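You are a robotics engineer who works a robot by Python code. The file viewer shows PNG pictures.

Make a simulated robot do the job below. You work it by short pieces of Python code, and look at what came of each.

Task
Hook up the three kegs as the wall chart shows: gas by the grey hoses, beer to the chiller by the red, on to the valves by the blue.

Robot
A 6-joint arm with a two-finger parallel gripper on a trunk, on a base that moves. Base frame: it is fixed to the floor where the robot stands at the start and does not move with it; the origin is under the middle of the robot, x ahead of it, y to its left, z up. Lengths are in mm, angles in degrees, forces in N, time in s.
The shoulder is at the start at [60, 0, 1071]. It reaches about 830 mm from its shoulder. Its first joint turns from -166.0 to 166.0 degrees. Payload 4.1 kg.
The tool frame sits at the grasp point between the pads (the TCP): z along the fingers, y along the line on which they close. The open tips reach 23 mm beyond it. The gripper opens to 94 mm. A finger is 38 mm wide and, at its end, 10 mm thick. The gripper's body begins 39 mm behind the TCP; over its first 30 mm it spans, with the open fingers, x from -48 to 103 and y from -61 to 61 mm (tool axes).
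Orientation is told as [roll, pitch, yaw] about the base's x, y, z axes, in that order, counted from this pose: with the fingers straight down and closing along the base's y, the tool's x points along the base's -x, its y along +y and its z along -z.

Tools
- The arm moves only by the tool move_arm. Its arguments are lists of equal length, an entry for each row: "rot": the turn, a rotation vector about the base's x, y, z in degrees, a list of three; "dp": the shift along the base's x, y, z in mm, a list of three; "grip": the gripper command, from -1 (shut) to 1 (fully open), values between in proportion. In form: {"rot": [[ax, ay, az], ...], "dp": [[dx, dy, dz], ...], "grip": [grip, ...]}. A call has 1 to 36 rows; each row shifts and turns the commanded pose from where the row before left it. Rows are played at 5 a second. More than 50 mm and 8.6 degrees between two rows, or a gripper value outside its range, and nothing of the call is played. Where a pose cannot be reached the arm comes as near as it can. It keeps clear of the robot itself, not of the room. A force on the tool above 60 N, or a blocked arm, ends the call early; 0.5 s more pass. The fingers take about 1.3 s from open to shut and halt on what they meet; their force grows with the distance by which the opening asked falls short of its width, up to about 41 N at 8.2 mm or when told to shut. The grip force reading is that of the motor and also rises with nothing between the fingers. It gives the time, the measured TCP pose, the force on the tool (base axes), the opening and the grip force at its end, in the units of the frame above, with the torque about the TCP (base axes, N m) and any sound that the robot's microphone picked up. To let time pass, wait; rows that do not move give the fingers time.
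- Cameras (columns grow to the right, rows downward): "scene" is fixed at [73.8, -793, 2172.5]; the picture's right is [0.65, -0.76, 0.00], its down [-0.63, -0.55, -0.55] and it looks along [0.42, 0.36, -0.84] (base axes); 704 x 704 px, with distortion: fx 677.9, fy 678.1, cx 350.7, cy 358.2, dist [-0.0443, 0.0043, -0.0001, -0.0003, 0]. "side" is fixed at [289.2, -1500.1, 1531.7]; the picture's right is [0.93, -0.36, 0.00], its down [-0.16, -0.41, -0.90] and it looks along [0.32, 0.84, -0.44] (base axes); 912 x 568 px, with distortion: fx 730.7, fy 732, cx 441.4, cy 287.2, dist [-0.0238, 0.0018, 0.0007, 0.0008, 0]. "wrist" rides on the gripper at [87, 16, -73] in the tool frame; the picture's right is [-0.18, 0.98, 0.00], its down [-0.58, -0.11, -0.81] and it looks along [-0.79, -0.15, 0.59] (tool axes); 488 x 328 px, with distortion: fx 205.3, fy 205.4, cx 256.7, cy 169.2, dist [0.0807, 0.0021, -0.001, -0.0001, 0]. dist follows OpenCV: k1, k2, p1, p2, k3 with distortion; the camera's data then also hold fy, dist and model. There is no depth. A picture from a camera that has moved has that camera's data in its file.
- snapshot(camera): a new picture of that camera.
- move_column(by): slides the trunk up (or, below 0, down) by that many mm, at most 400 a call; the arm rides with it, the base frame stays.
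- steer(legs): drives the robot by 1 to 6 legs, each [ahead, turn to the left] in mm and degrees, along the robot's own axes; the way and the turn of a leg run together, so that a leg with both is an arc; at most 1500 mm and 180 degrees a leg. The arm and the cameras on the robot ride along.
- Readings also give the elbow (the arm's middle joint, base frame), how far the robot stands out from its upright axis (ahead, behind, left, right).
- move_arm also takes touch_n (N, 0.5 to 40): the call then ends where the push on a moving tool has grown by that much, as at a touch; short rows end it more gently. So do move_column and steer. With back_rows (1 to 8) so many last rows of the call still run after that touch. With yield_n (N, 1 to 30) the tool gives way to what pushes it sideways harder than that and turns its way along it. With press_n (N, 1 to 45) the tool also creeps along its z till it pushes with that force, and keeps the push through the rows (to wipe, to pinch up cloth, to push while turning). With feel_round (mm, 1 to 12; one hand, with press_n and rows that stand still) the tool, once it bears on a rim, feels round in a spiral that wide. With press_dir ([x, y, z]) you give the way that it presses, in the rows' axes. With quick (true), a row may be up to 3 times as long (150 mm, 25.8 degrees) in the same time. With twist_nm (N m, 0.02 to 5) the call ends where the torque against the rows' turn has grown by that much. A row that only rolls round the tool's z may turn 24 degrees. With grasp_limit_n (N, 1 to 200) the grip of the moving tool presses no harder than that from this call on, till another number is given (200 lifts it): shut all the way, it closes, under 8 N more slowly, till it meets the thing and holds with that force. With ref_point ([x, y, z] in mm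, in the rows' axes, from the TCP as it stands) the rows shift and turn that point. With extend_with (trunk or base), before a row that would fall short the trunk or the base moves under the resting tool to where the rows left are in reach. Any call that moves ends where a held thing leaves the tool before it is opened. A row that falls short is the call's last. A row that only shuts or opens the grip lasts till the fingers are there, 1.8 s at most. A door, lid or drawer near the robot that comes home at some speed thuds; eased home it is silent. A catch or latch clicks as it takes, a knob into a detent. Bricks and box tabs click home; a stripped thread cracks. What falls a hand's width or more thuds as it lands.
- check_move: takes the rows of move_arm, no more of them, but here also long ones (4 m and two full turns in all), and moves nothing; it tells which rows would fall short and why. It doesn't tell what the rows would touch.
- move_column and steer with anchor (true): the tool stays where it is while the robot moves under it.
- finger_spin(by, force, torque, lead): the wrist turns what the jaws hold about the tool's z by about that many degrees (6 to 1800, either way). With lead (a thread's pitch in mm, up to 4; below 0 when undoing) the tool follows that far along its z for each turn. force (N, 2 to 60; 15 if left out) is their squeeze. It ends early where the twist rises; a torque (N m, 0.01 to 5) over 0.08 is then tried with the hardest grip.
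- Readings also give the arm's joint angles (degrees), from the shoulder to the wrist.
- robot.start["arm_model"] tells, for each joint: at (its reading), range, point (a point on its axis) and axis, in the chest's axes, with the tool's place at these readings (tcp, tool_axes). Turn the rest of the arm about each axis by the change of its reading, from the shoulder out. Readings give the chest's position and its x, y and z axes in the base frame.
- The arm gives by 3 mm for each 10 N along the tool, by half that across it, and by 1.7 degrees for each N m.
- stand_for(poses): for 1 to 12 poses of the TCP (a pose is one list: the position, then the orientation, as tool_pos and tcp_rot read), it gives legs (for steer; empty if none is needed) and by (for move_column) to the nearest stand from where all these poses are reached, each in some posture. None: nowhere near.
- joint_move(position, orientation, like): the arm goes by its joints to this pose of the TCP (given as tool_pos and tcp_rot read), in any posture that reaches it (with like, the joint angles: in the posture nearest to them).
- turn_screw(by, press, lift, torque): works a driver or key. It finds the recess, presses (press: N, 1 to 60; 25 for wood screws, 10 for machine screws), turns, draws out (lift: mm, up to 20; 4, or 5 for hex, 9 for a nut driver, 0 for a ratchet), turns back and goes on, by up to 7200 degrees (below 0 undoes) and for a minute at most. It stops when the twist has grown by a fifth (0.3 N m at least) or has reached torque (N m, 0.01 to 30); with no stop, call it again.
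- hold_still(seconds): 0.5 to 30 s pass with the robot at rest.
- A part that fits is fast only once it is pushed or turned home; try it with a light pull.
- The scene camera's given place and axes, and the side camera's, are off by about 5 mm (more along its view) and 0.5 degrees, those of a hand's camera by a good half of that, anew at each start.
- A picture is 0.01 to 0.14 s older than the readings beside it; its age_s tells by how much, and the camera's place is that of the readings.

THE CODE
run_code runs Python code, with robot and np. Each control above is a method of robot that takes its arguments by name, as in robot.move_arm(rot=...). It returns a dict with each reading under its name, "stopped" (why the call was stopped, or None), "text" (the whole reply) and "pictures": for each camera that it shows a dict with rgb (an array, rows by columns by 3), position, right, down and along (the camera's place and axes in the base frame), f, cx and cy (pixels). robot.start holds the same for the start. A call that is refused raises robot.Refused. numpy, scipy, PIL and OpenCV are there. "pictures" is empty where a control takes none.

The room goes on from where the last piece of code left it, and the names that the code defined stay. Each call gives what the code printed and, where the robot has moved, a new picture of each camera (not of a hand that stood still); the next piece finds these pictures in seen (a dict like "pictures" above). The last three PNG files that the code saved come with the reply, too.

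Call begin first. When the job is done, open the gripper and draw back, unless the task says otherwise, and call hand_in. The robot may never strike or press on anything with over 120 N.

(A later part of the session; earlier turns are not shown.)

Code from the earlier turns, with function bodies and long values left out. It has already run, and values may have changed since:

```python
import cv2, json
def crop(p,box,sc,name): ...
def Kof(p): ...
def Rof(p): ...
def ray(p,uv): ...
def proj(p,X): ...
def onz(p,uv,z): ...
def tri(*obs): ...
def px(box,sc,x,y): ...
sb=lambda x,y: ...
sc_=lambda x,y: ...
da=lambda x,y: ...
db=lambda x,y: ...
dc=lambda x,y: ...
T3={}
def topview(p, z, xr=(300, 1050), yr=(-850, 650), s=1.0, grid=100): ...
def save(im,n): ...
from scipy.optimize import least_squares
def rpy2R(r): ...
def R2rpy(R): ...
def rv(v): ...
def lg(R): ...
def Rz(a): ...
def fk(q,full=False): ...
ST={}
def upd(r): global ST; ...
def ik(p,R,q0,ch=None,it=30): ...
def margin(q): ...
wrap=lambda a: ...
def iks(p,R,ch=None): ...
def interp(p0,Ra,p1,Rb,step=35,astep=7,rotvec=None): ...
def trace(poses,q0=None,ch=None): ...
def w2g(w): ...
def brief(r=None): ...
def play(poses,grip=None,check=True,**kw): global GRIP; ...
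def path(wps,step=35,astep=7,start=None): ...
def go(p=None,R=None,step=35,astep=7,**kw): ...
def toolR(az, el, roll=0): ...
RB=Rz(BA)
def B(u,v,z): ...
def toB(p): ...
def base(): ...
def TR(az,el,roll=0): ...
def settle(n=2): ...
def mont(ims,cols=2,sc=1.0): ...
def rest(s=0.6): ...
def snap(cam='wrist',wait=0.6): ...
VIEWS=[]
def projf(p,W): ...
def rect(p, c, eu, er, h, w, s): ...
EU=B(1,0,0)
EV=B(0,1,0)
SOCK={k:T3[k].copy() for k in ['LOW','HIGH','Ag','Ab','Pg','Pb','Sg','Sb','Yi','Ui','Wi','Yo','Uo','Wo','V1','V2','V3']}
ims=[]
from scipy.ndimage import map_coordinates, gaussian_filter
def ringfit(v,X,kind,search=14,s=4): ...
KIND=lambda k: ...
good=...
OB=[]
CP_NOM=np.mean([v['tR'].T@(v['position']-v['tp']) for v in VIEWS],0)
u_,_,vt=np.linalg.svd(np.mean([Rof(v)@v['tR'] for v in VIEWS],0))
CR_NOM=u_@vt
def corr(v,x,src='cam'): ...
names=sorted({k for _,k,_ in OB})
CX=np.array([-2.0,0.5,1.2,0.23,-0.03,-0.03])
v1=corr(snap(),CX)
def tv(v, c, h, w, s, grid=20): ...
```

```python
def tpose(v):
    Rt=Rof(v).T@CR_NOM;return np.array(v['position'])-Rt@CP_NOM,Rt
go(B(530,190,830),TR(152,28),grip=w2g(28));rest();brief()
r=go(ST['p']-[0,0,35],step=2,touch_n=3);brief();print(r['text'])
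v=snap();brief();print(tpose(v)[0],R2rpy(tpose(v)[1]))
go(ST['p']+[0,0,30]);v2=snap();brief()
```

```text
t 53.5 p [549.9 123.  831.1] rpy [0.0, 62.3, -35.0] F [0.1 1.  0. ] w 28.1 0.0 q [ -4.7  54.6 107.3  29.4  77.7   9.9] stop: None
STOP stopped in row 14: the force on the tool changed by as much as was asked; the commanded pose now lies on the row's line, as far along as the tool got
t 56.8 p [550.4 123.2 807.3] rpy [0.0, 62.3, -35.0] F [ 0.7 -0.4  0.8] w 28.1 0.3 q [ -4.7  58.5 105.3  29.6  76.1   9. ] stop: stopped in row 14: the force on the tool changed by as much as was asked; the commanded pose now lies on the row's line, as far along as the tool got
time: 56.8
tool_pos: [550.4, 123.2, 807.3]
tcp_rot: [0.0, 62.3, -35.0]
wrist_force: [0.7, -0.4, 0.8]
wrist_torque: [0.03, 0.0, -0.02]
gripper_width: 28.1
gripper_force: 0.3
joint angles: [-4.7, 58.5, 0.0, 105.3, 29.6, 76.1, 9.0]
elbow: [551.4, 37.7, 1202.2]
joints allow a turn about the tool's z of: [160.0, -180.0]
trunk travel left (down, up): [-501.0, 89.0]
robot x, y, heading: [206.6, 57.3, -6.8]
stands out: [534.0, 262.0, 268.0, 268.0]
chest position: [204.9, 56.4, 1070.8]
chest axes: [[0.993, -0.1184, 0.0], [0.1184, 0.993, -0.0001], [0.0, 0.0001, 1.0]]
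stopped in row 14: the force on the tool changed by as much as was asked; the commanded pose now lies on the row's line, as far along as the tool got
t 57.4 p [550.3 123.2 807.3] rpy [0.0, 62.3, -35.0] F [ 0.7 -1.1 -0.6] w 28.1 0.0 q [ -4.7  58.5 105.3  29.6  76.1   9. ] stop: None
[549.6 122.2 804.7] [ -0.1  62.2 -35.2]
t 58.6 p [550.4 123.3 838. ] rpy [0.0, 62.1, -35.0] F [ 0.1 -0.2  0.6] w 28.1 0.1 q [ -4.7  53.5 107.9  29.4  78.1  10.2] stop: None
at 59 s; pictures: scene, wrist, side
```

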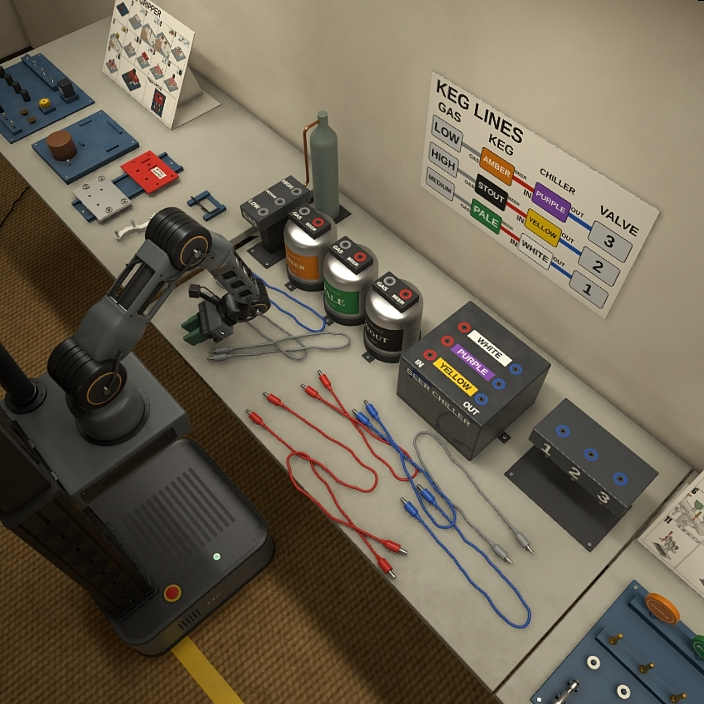

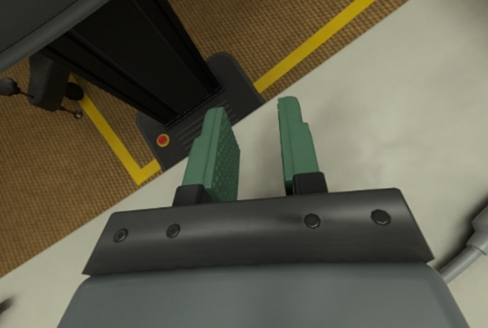

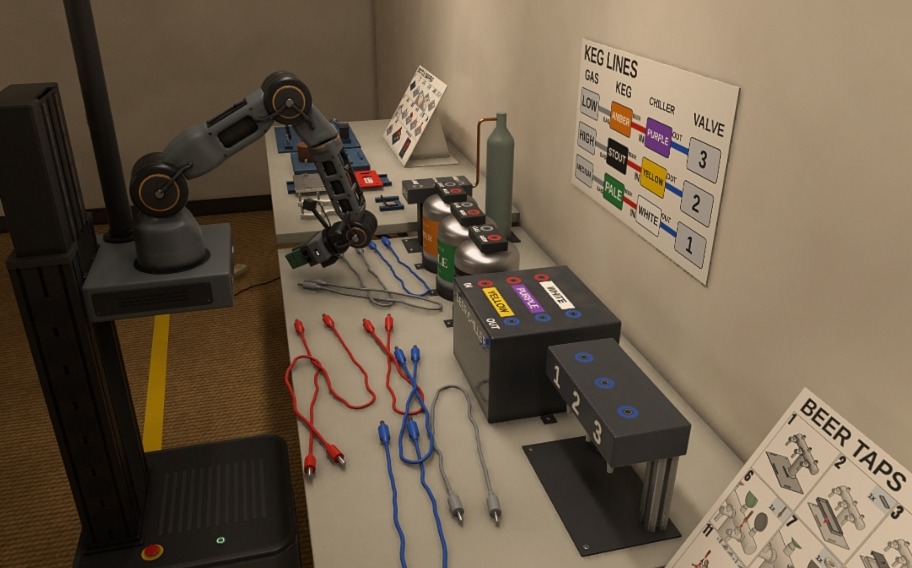

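```python
for w in [v,v2]+VIEWS:
    p,R=tpose(w);print(p-w['tp'],np.round(lg(R@w['tR'].T),2).tolist(),toB(w['tp']))
names=sorted({k for _,k,_ in OB if k!='LOW'});OB2=[o for o in OB if o[1]!='LOW']
for src in('cam','tool'):
  for intr in (0,1):
    def f(x):
        cs=[corr(v,x,src) for v in VIEWS]
        if intr:
            for c in cs:
                c['f']+=x[-4];c['fy']+=x[-4];c['cx']+=x[-3];c['cy']+=x[-2];c['dist']=c['dist']+[x[-1],0,0,0,0]
        return np.concatenate([projf(cs[i],x[6+3*names.index(k):9+3*names.index(k)])-uv for i,k,uv in OB2]+[x[:3]/10,x[3:6]/1.5,x[-4:]/100])
    so=least_squares(f,np.r_[np.zeros(6),np.concatenate([SOCK[k] for k in names]),np.zeros(4)])
    print(src,intr,np.round(so.x[:6],2).tolist(),np.round(so.x[-4:],3).tolist(),'rms',np.sqrt(np.mean(so.fun[:-10]**2)))
    if not intr: print([(i,k,np.round(so.fun[2*j:2*j+2],1).tolist()) for j,(i,k,uv) in enumerate(OB2)])
```

```text
[-0.7 -1.  -2.6] [-0.11, -0.04, -0.07] [530.9 190.3 807.3]
[ 0.1 -0.2 -2.2] [0.07, 0.09, 0.1] [530.9 190.4 838. ]
[0.6 0.5 0.1] [-0.11, 0.01, -0.01] [ 859.4  283.4 1003.1]
[-0.   0.9 -0.6] [0.08, 0.08, 0.13] [ 860.1  285.1 1028.9]
[-0.6  0.6  0.7] [0.06, -0.03, 0.11] [ 869.5  179.1 1031.6]
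[-1.4 -0.7  0.9] [0.13, 0.03, -0.12] [ 870.3  201.5 1032.2]
[-1.1  0.8  0.6] [0.13, 0.03, 0.06] [ 879.8  139.7 1035.9]
[-0.5 -0.2  0.4] [-0.04, 0.13, -0.01] [ 884.5   31.4 1030.7]
[-1.2 -1.5 -1. ] [0.07, -0.04, -0.12] [ 880.8   39.5 1035.6]
[-1.2 -0.7 -0.2] [0.1, -0.07, 0.04] [ 889.6   -0.3 1035.2]
[0.5 0.5 0.7] [-0.12, -0.01, -0.03] [ 870.7   29.2 1029. ]
[ 0.9 -0.6 -0.3] [-0.03, -0.02, 0.02] [ 868.6 -119.6 1032.1]
[-0.9  0.1 -1.5] [-0.16, -0.05, -0.04] [ 861.3 -110.3 1034.6]
cam 0 [-2.04, 0.52, 1.2, 0.23, -0.03, -0.03] [0.0, 0.0, 0.0, 0.0] rms 0.5643193291494087
[(0, 'HIGH', [0.0, -0.3]), (0, 'MED', [0.1, -0.5]), (0, 'Ab', [-0.5, -0.3]), (1, 'HIGH', [0.1, 0.3]), (1, 'MED', [0.1, 0.5]), (1, 'Ag', [0.0, -0.1]), (2, 'Ag', [0.6, -0.9]), (2, 'Ab', [0.9, -0.6]), (2, 'Pg', [0.9, -0.8]), (2, 'MED', [-0.0, -0.1]), (3, 'Ag', [0.1, 0.8]), (3, 'Ab', [0.3, 0.7]), (4, 'Ag', [-0.4, 0.1]), (4, 'Ab', [-0.1, 0.6]), (5, 'Pg', [-0.9, 0.7]), (5, 'Pb', [-0.7, -0.1]), (5, 'Sg', [-0.6, 0.9]), (6, 'Pg', [-0.2, -0.3]), (6, 'Pb', [0.5, -0.7]), (7, 'Pg', [0.7, 1.0]), (7, 'Pb', [0.1, 1.0]), (8, 'Ab', [-0.3, -0.3]), (8, 'Pg', [-0.7, -0.2]), (8, 'Pb', [-0.7, -0.3]), (9, 'Sg', [-0.1, -1.3]), (9, 'Sb', [0.2, -0.5]), (10, 'Sg', [0.9, 0.2]), (10, 'Sb', [0.1, 0.6])]
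cam 1 [1.54, -0.59, -2.11, -0.05, 0.06, -0.05] [5.773, -2.495, 0.401, 0.01] rms 0.5363624728874948
tool 0 [-5.22, -0.48, -2.21, -0.67, -0.15, 0.07] [0.0, 0.0, 0.0, 0.0] rms 0.6787509486812118
[(0, 'HIGH', [-0.0, 0.3]), (0, 'MED', [-0.7, -0.2]), (0, 'Ab', [-0.3, -0.4]), (1, 'HIGH', [-0.0, -0.2]), (1, 'MED', [0.3, -0.2]), (1, 'Ag', [1.1, -0.9]), (2, 'Ag', [0.7, -0.8]), (2, 'Ab', [1.5, -0.8]), (2, 'Pg', [0.9, -0.4]), (2, 'MED', [0.2, 0.2]), (3, 'Ag', [-0.6, 1.5]), (3, 'Ab', [-0.2, 1.3]), (4, 'Ag', [-0.4, 0.1]), (4, 'Ab', [0.3, -0.1]), (5, 'Pg', [-1.1, 0.7]), (5, 'Pb', [-0.1, 0.4]), (5, 'Sg', [-1.2, 1.1]), (6, 'Pg', [-0.8, -0.5]), (6, 'Pb', [-0.1, -0.6]), (7, 'Pg', [0.5, 0.0]), (7, 'Pb', [0.4, -0.6]), (8, 'Ab', [-0.5, 0.4]), (8, 'Pg', [0.2, 0.6]), (8, 'Pb', [0.2, 0.8]), (9, 'Sg', [-1.0, -0.2]), (9, 'Sb', [-0.1, 0.2]), (10, 'Sg', [1.3, -1.5]), (10, 'Sb', [-0.0, -0.2])]
tool 1 [0.13, -2.31, -7.13, -1.3, 0.02, 0.05] [9.333, -4.098, -0.299, 0.011] rms 0.6066456428828984
at 59 s; pictures: none, as the robot has not moved
```

```python
def corr(v,x=None,src='avg'):
    x=CX if x is None else x
    w=dict(v)
    Rc=Rof(v);pc=np.array(v['position'])
    Rc2=CR_NOM@v['tR'].T;pc2=v['tp']+v['tR']@CP_NOM
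    if src=='tool': Rc,pc=Rc2,pc2
    if src=='avg': Rc=rv(lg(Rc2@Rc.T)/2)@Rc;pc=(pc+pc2)/2
    Rt=Rc.T@CR_NOM
    w['ap']=pc-Rt@CP_NOM;w['aR']=Rt
    w['position']=pc+Rt@x[:3];Rc=rv(x[3:6])@Rc;w['right'],w['down'],w['along']=Rc;return w
CP_NOM=np.array([87.,16,-73])
for src in('avg','cam','tool'):
    def f(x):
        cs=[corr(v,x,src) for v in VIEWS]
        return np.concatenate([projf(cs[i],x[6+3*names.index(k):9+3*names.index(k)])-uv for i,k,uv in OB2]+[x[:3]/3,x[3:6]/0.5])
    so=least_squares(f,np.r_[np.zeros(6),np.concatenate([SOCK[k] for k in names])])
    print(src,np.round(so.x[:6],2).tolist(),'rms',np.sqrt(np.mean(so.fun[:-6]**2)))
    if src=='avg':
        CX=so.x[:6].copy()
        for j,k in enumerate(names): print('  ',k,toB(so.x[6+3*j:9+3*j]))
EL=28;ZT=779.3;ZP=ZT+8.5;ZG=807.8
CORN=np.array([-19,0,23.])
def dirv(az): return B(np.cos(np.radians(az)),np.sin(np.radians(az)),0)
def corner_pose(u,v,az,el=None,yoff=0,dz=0):
    el=EL if el is None else el
    R=TR(az,el);p=B(u,v,0)-R@(CORN+[0,yoff,0]);p[2]=ZG-27.6+(19*np.cos(np.radians(el))+23*np.sin(np.radians(el)))+dz;return p,R
R=TR(149,28);print('tool y in bench',toB(R[:,1]))
p,R=corner_pose(586,100,149,yoff=-19)
go(p+[0,0,25],R);v=corr(snap());brief()
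im=tv(v,(575,110,ZP-2),50,50,8,10);save(im,'a.png')
```

```text
avg [-2.48, 0.17, 0.28, -0.02, -0.1, 0.0] rms 0.5417006130940988
   Ab [904.8 152.6 980.2]
   Ag [905.1 204.2 979.9]
   HIGH [953.7 298.3 951.1]
   MED [899.7 298.3 950.3]
   Pb [904.7   0.9 979.4]
   Pg [904.3  52.8 980.2]
   Sb [ 903.2 -150.9  981.3]
   Sg [904.6 -99.7 979.8]
cam [-2.18, 0.42, 0.88, 0.14, -0.05, -0.03] rms 0.5652051893713083
tool [-2.77, -0.09, -0.3, -0.17, -0.15, 0.03] rms 0.691572091784046
tool y in bench [0.5 0.9 0. ]
t 60.4 p [615.2  35.8 832.8] rpy [-0.2, 62.3, -38.2] F [0.  0.2 0.6] w 28.1 0.1 q [ 6.4 60.9 90.  21.9 89.1 11.9] stop: None
at 60 s; pictures: scene, wrist, side, a.png
```

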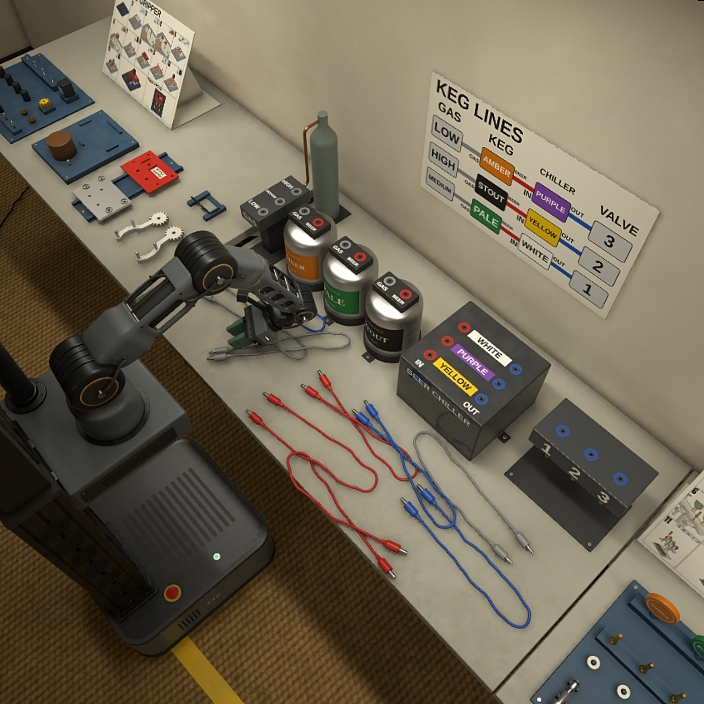

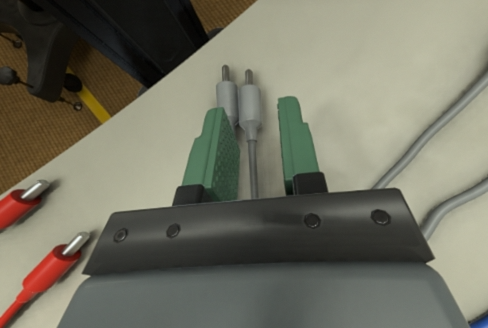

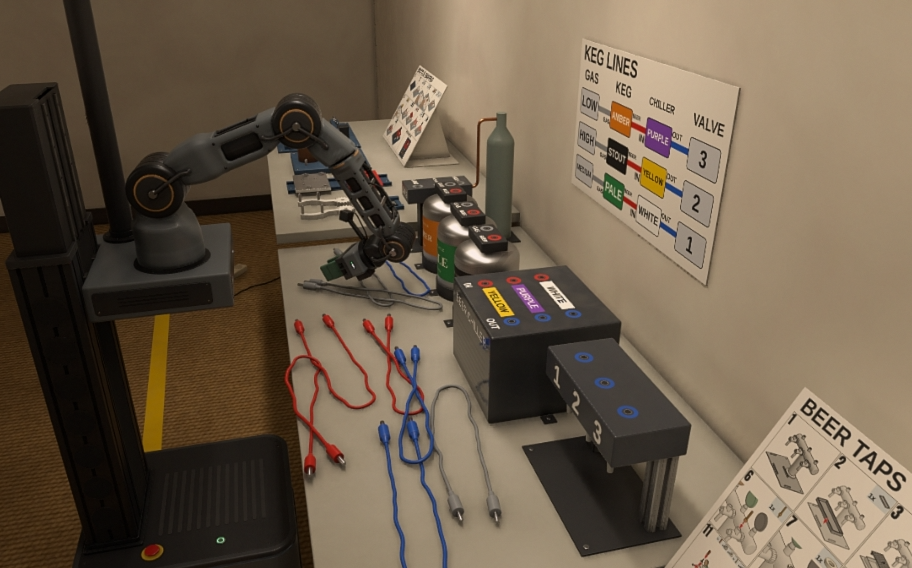

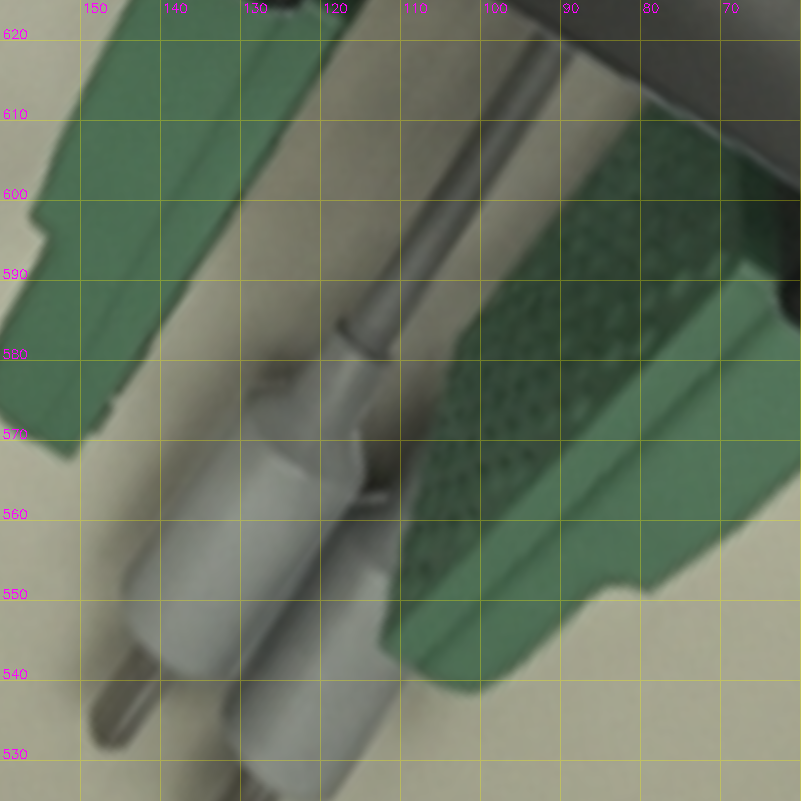

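```python
r=go(p+[0,0,0.7],step=4,touch_n=4);brief()
v=snap();a=v['rgb']
go(ST['p']+R[:,1]*42,step=6,touch_n=8);brief();b=snap()
go(ST['p']+[0,0,25]);
p,R=corner_pose(545,125,149)
go(p+[0,0,55],R,grip=1);v=corr(snap());brief()
save(mont([a,b],2,1.5),'b.png')
save(tv(v,(560,130,ZP),70,70,6,10),'a.png')
```

```text
STOP stopped in row 7: the force on the tool changed by as much as was asked; the commanded pose now lies on the row's line, as far along as the tool got
t 62.5 p [612.8  34.2 812.5] rpy [-0.4, 62.3, -38.5] F [-0.2  0.5  3.2] w 28.1 0.1 q [ 6.6 63.9 88.3 21.8 87.9 11.4] stop: stopped in row 7: the force on the tool changed by as much as was asked; the commanded pose now lies on the row's line, as far along as the tool got
t 65.1 p [639.4  66.6 811.7] rpy [-0.1, 62.2, -38.4] F [0.5 0.6 1. ] w 28.1 0.7 q [ 2.4 66.1 83.  25.4 89.9 14.5] stop: None
t 68.3 p [562.5  49.4 862.1] rpy [0.1, 61.7, -37.8] F [0.8 0.4 0. ] w 94.1 0.1 q [  6.   50.8 105.7  22.2  83.3   9.7] stop: None
at 68 s; pictures: scene, wrist, side, b.png, a.png
```

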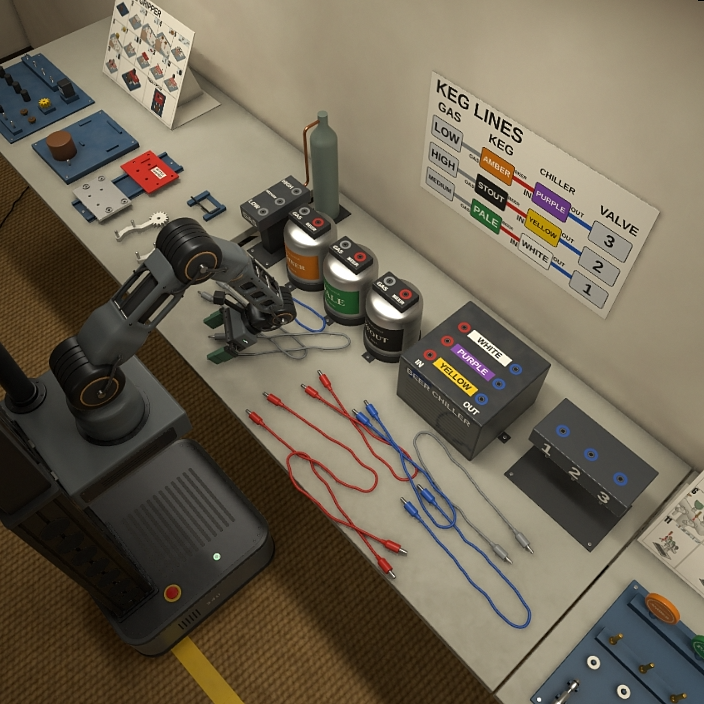

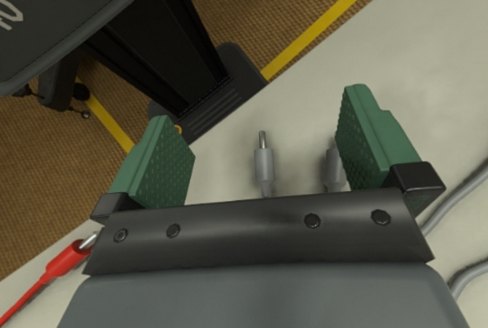

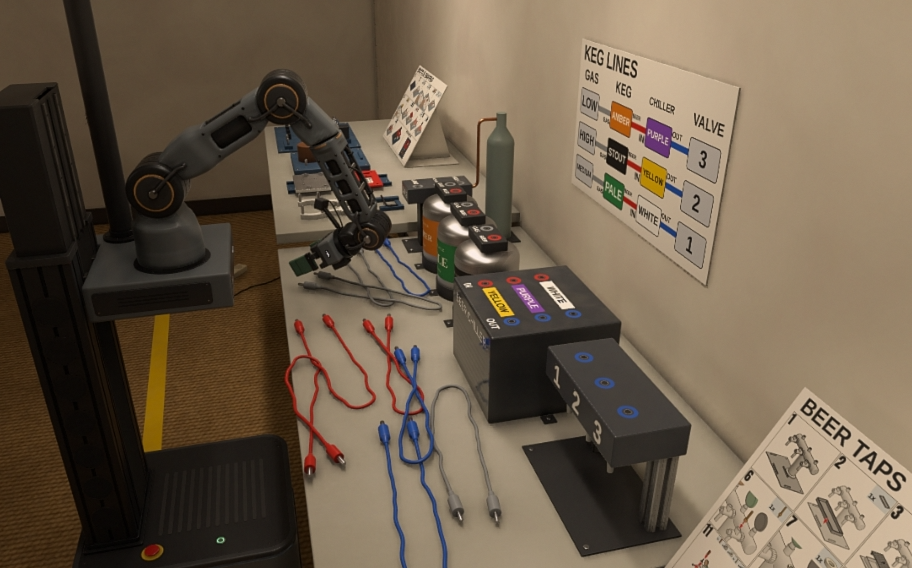

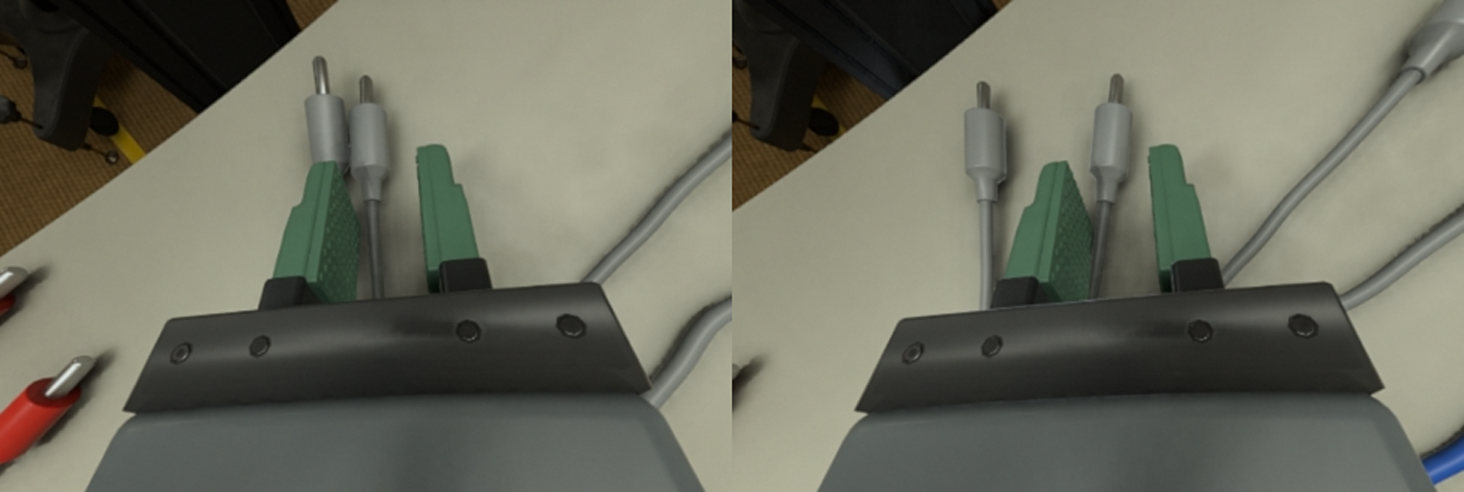

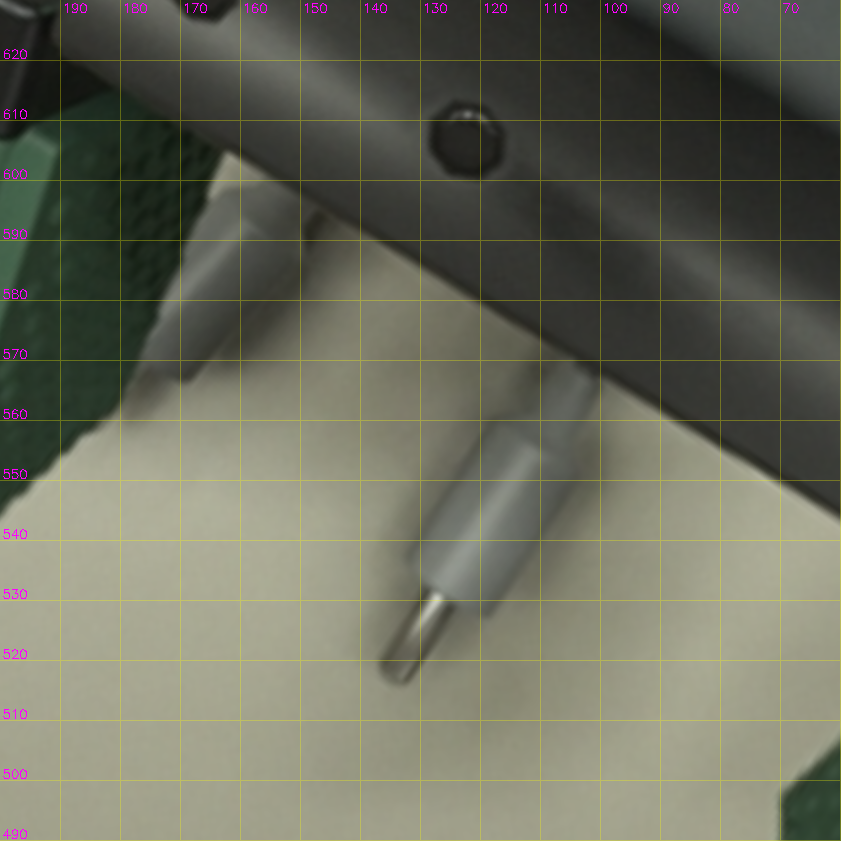

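```python
ZP=ZT+8
def fine(p,R,n=2):
    for i in range(n):
        rest(0.5)
        if np.linalg.norm(p-ST['p'])<0.7 and np.linalg.norm(lg(R@ST['R'].T))<0.4: break
        go(p,R)
def grip(w,n=2,**kw): return play([(ST['p'],ST['R'])]*n,grip=w2g(w),check=False,**kw)
def intool(v,c=None,h=40,w=40,s=6,n0=-19.6):
    # view of the plane through the plug's axis, in the tool frame: up = along the plug
    w_=corr(v);a=np.array([np.sin(np.radians(EL)),0,np.cos(np.radians(EL))]);n=np.array([a[2],0,-a[0]])
    Rt=w_['aR'];c=w_['ap']+Rt@(a*20+n*n0)
    im=rect(w_,c,Rt@a,Rt[:,1],h,w,s).copy();ov=im.copy()
    for g in range(-20,61,10):
        r=int(round((20+h-g)*s));cv2.line(ov,(0,r),(im.shape[1],r),(255,255,0),1)
        for I in(im,ov):cv2.putText(I,'%d'%g,(2,r-2),0,0.42,(255,0,255),1)
    for g in range(-30,31,10):
        r=int(round((w+g)*s));cv2.line(ov,(r,0),(r,im.shape[0]),(255,255,0),1)
    return cv2.addWeighted(im,0.75,ov,0.25,0)
def pick_pose(u,v,az,back=18.5):
    c=np.array([u,v])-back*np.array([np.cos(np.radians(az)),np.sin(np.radians(az))]);return corner_pose(c[0],c[1],az)
p,R=pick_pose(531,127,148.5)
go(p+[0,0,22],R,grip=w2g(30));fine(p+[0,0,22],R)
go(p+[0,0,-1.5],R,step=3,touch_n=3);brief()
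if ST['stopped']: go(ST['p']+[0,0,0.6])
a=snap();brief()
grip(0,6);b=snap();brief()
go(ST['p']+[0,0,40],step=10);c=snap();brief()
save(mont([intool(a),intool(b),intool(c)],3),'a.png')
```

```text
t 73.5 p [566.8  42.8 807.1] rpy [0.2, 62.2, -38.3] F [-0.1 -0.6  2.4] w 30.5 0.5 q [ 7.  60.2 99.9 22.1 80.4  8.2] stop: None
t 74.1 p [566.8  42.9 807. ] rpy [0.1, 62.1, -38.5] F [ 0.  -0.4  1.7] w 30.5 0.1 q [ 7.  60.3 99.8 22.1 80.5  8.3] stop: None
t 76.5 p [567.   42.4 807. ] rpy [0.0, 62.1, -38.5] F [-0.8 -0.7  3.8] w 16.2 41.0 q [ 7.  60.3 99.7 22.  80.6  8.3] stop: None
t 78.3 p [566.6  42.6 846.1] rpy [0.1, 62.3, -38.4] F [-0.3  0.2 -0.3] w 16.2 41.1 q [  7.   54.  103.3  22.   83.1   9.4] stop: None
at 78 s; pictures: scene, wrist, side, a.png
```

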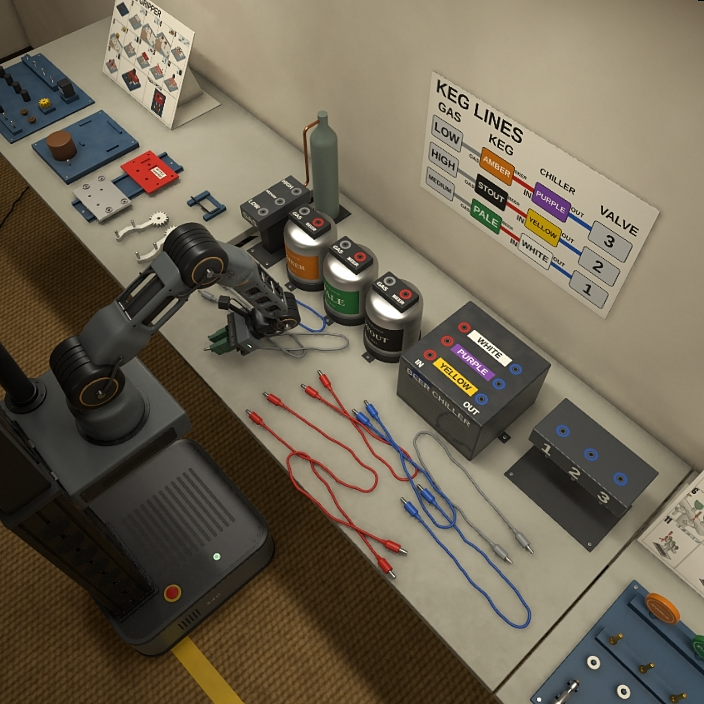

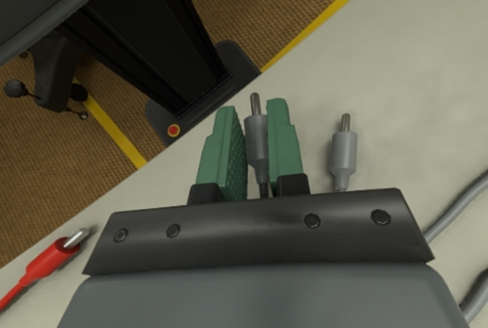

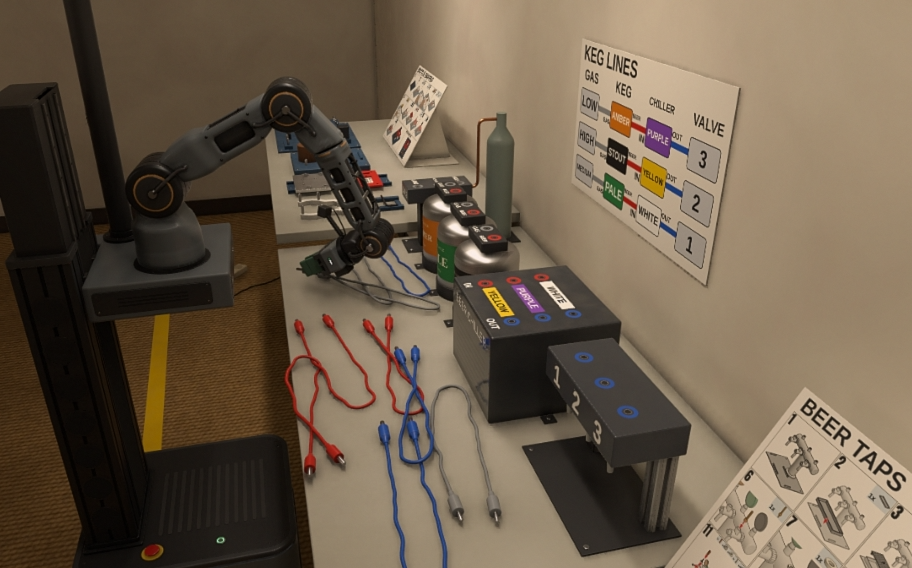

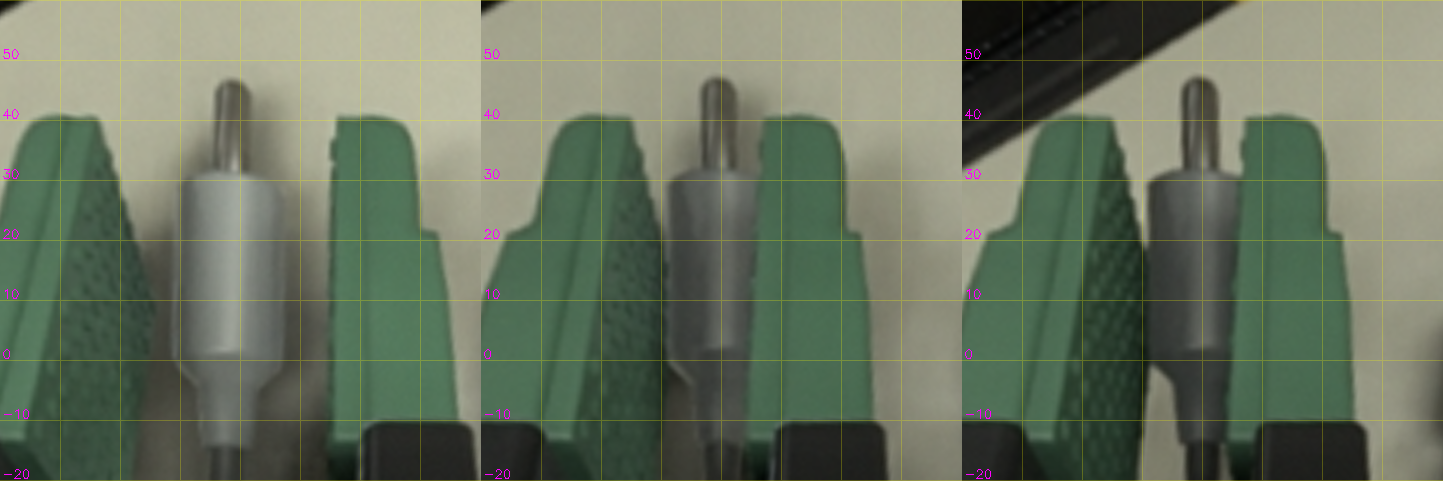

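```python
AX=np.array([np.sin(np.radians(EL)),0,np.cos(np.radians(EL))]);NX=np.array([AX[2],0,-AX[0]])
TIP=AX*47+NX*(-19.6)
def tip_pose(tip,az,el=None):
    R=TR(az,EL+90 if el is None else el);return np.array(tip)-R@TIP,R
def tipnow(): return ST['p']+ST['R']@TIP
def azel():
    R=RB.T@ST['R'];az=np.degrees(np.arctan2(R[0,1],-R[1,1]));M=Rz(-az)@R;return az,np.degrees(np.arctan2(-M[2,2],M[0,2]))
def tpath(wps,step=25,astep=5):
    # waypoints (tip in bench frame, az, el); az is unwrapped about 180
    t0=toB(tipnow());a0,e0=azel();a0=a0%360;out=[]
    for t,a,e in wps:
        t=np.array(t,float);n=int(max(1,np.ceil(np.linalg.norm(t-t0)/step),np.ceil(np.hypot(a-a0,e-e0)/astep)))
        for i in range(1,n+1):
            s=i/n;out.append(tip_pose(B(*(t0+(t-t0)*s)),a0+(a-a0)*s,e0+(e-e0)*s))
        t0,a0,e0=t,a,e
    return out
print(azel(),toB(tipnow()))
play(tpath([((600,60,900),155,60),((700,-30,980),170,100)]));brief()
s1=snap('side');s2=snap('scene',0)
play(tpath([((800,-90,1020),180,118)]));rest();brief()
save(mont([s1['rgb'][50:400,200:600],s2['rgb'][130:480,100:500]],2,2),'a.png')
```

```text
(np.float64(148.6114606179987), np.float64(27.699956323226957)) [516.8 136.9 826.7]
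t 82.0 p [ 688.3 -114.2 1031.3] rpy [0.0, -10.2, -17.3] F [ 0.7  0.9 -0.5] w 16.2 41.1 q [ 14.7  16.2 107.2   1.1  46.6  -4.9] stop: None
t 85.1 p [ 762.9 -187.3 1066.2] rpy [0.1, -28.2, -6.7] F [ 0.   0.8 -0.8] w 16.2 41.2 q [ 21.8  23.2  93.8  16.8  37.8 -32.9] stop: None
at 85 s; pictures: scene, wrist, side, a.png
```

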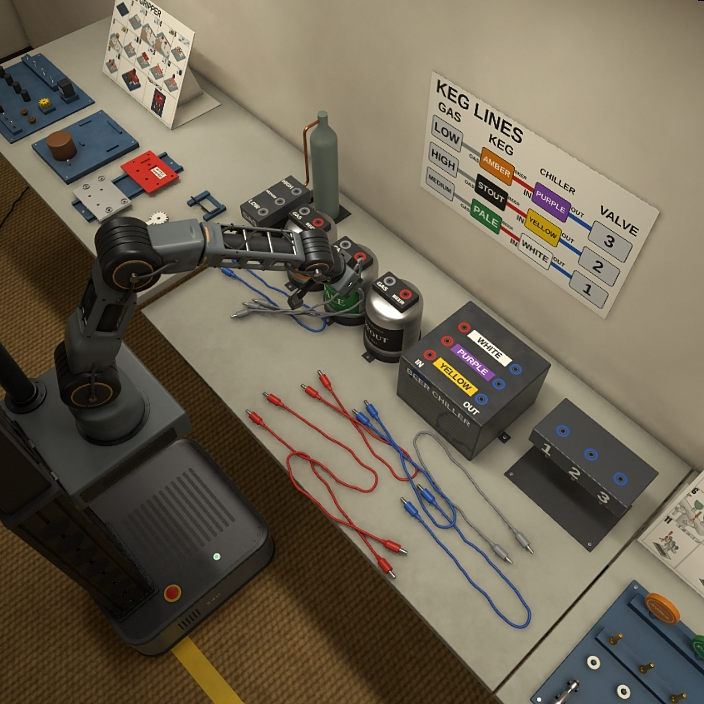

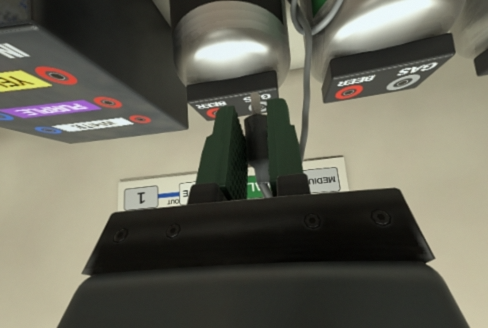

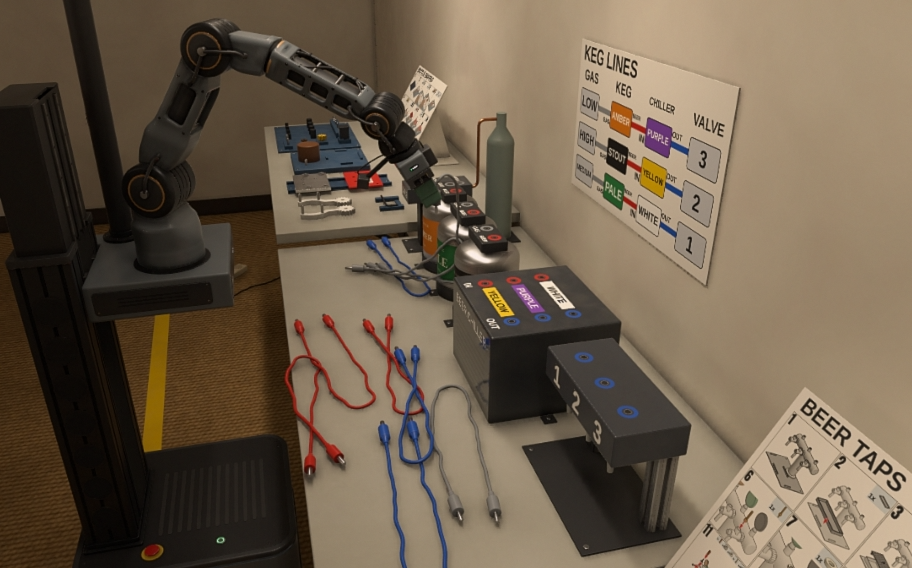

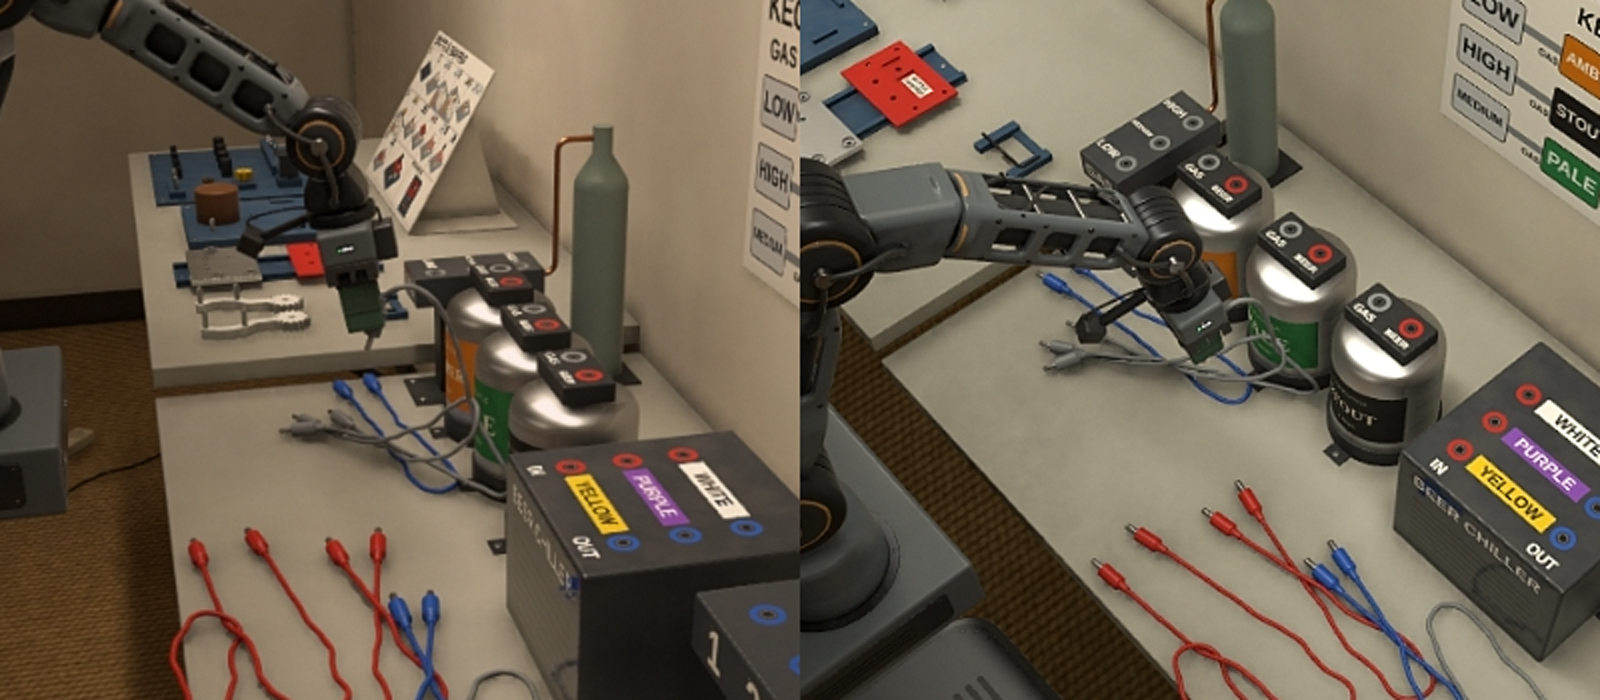

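```python
crop(seen['scene'],(210,230,400,370),6,'a.png')
crop(seen['side'],(335,140,515,320),6,'b.png')
crop(seen['wrist'],(180,0,400,200),5,'c.png')
```

```text
at 85 s; pictures: a.png, b.png, c.png
```

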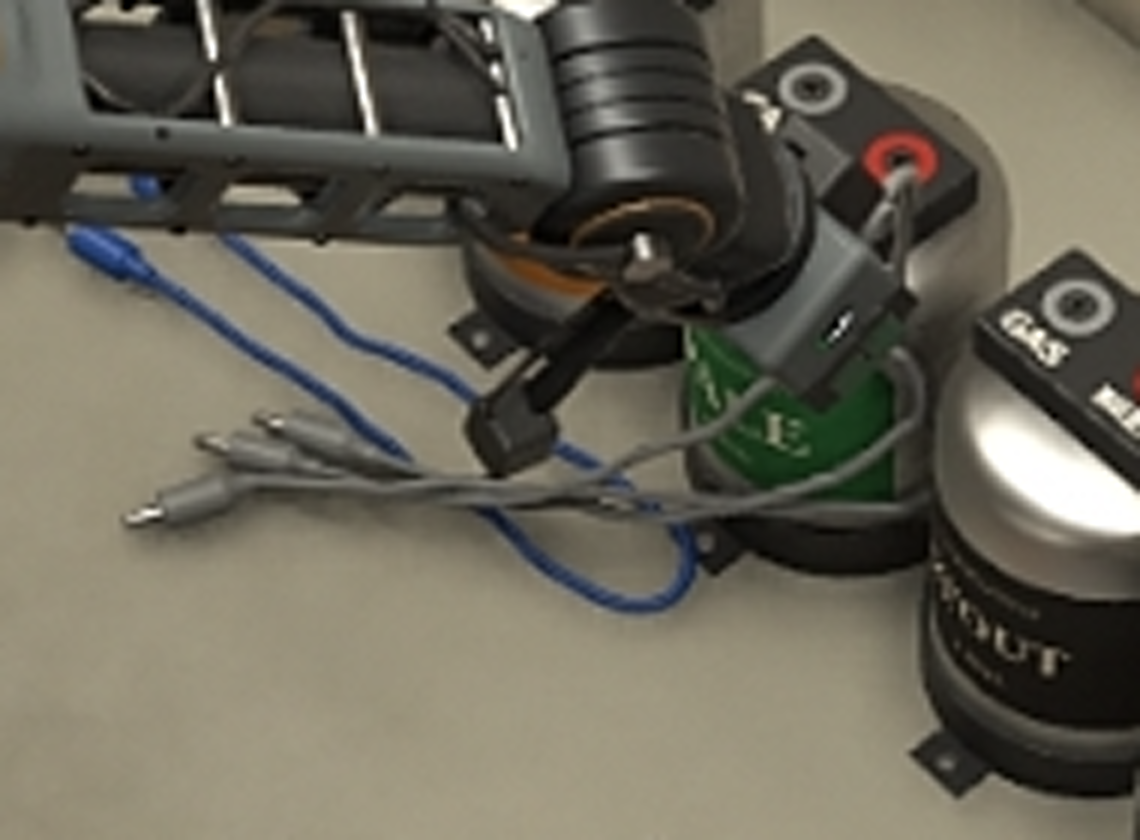

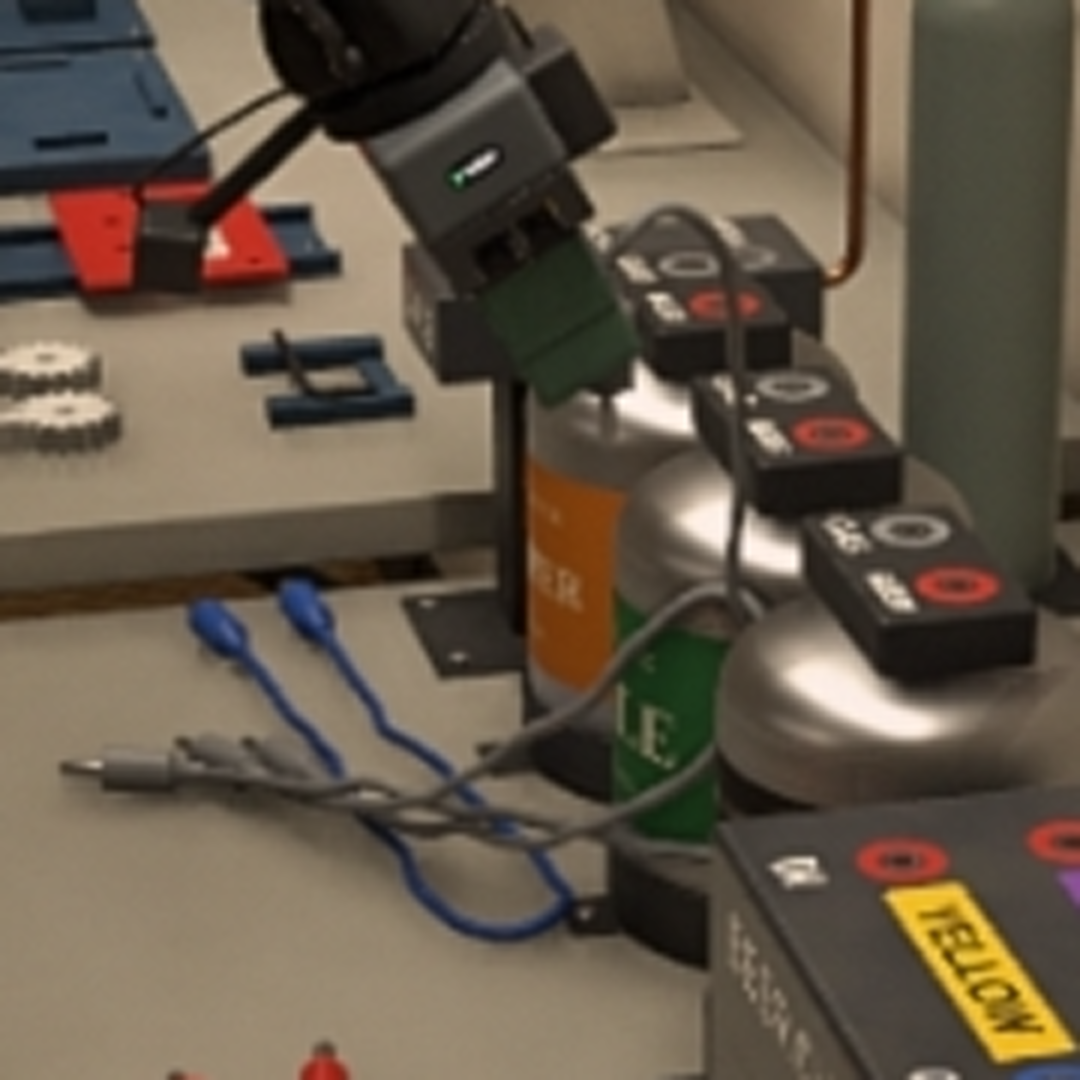

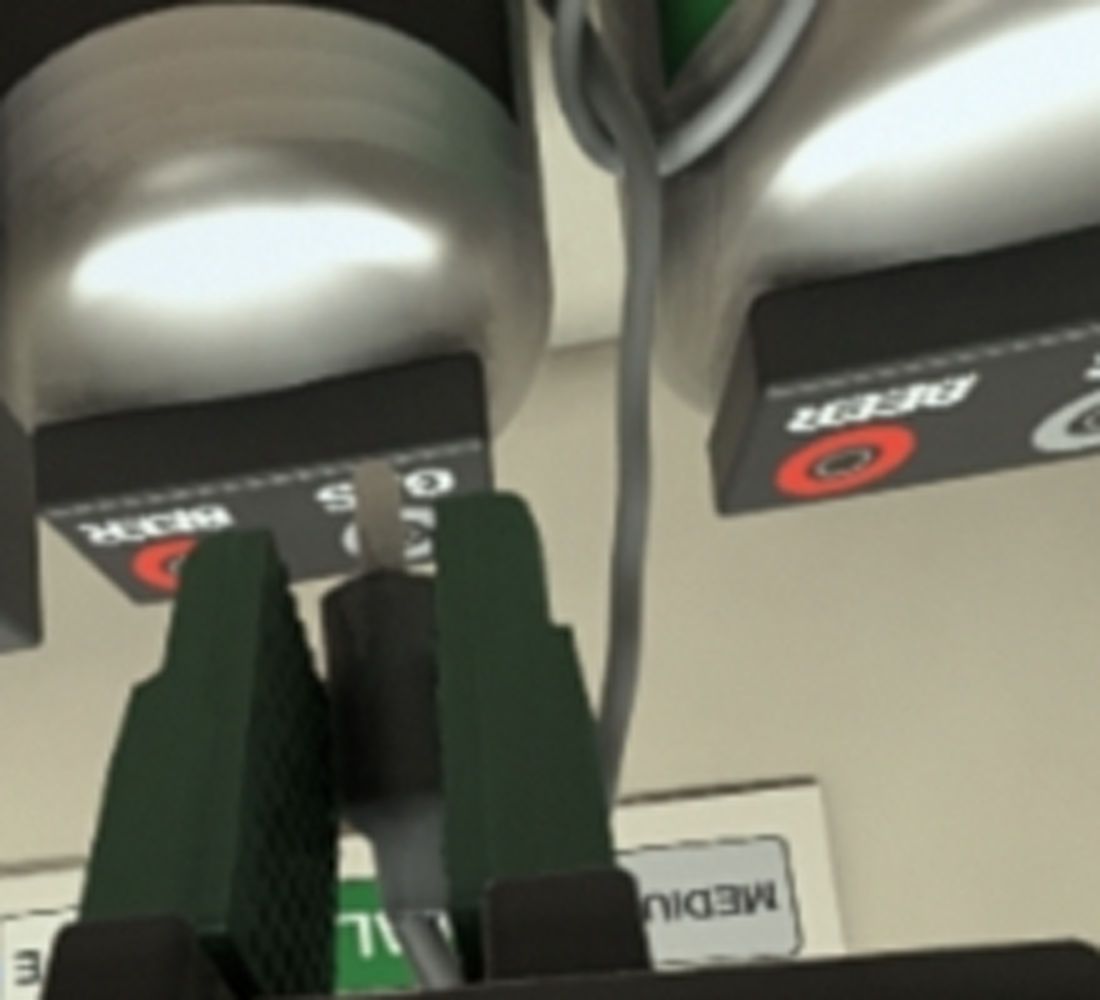

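```python
for k,(u,v_,z) in dict(Ab=(904.5,152.5,980),Ag=(904.5,204.4,980),HIGH=(954.5,298.4,950),MED=(899.7,298.4,950),LOW=(844.7,298.5,950),Pb=(904.4,0.8,980),Pg=(904.4,52.7,980),Sb=(904.2,-151.2,980),Sg=(904.2,-99.4,980)).items(): SOCK[k]=B(u,v_,z)
def zoomw(v,box=(205,45,305,135),sc=8,marks=()):
    x0,y0,x1,y1=box;im=cv2.resize(v['rgb'][y0:y1,x0:x1],None,fx=sc,fy=sc,interpolation=cv2.INTER_CUBIC)
    im=(255*(im/255.)**0.7).astype('u1');w=corr(v)
    for X,col in marks:
        uv=projf(w,X);cv2.drawMarker(im,(int(round((uv[0]-x0+.5)*sc-.5)),int(round((uv[1]-y0+.5)*sc-.5))),col,0,14,1)
    return im
k='Sg';t=toB(SOCK[k])
play(tpath([((880,-99,1015),180,118),(t+[0,0,10],180,118)],step=12));fine(*tip_pose(SOCK[k]+[0,0,10],180));v=snap();brief();w=corr(v)
print('tip',toB(tipnow()),toB(w['ap']+w['aR']@TIP))
Xn,sc,res,rad=ringfit(w,SOCK[k],'g',6);print(toB(Xn),sc,res,rad)
Xn,sc,res,rad=ringfit(w,SOCK['Sb'],'r',6);print(toB(Xn),sc,res,rad)
save(mont([zoomw(v,marks=[(SOCK[k],(255,0,0)),(w['ap']+w['aR']@TIP,(0,255,0))]),intool(v,s=8)],2),'a.png')
s1=snap('side',0);s2=snap('scene',0)
def zoomc(v,X,r=25,sc=12,marks=()):
    uv=projf(v,X).round().astype(int);x0,y0=uv-r;im=cv2.resize(v['rgb'][y0:y0+2*r,x0:x0+2*r],None,fx=sc,fy=sc,interpolation=cv2.INTER_CUBIC)
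    im=(255*(im/255.)**0.7).astype('u1')
    for Y,col in marks:
        uv=projf(v,Y);cv2.drawMarker(im,(int(round((uv[0]-x0+.5)*sc-.5)),int(round((uv[1]-y0+.5)*sc-.5))),col,0,14,1)
    return im
save(mont([zoomc(s,T3[k]+[0,0,15],marks=[(T3[k],(255,0,0)),(T3[k]+[0,0,10],(0,255,0))]) for s in(s1,s2)]),'b.png')
```

```text
t 90.3 p [ 867.5 -208.8 1037.1] rpy [0.1, -28.0, -7.2] F [-0.1 -0.2 -0.1] w 16.2 40.5 q [ 18.7  44.7  64.2  12.1  45.  -24.9] stop: None
tip [906.3 -99.9 990.1] [906.2 -99.6 989.1]
[905.8 -99.5 980. ] 0.88070345 0.04602584743296756 [13.6  7.8]
[ 905.7 -151.6  980. ] 0.94726557 0.07815305281470097 [13.6  7.8]
at 90 s; pictures: scene, wrist, side, a.png, b.png
```

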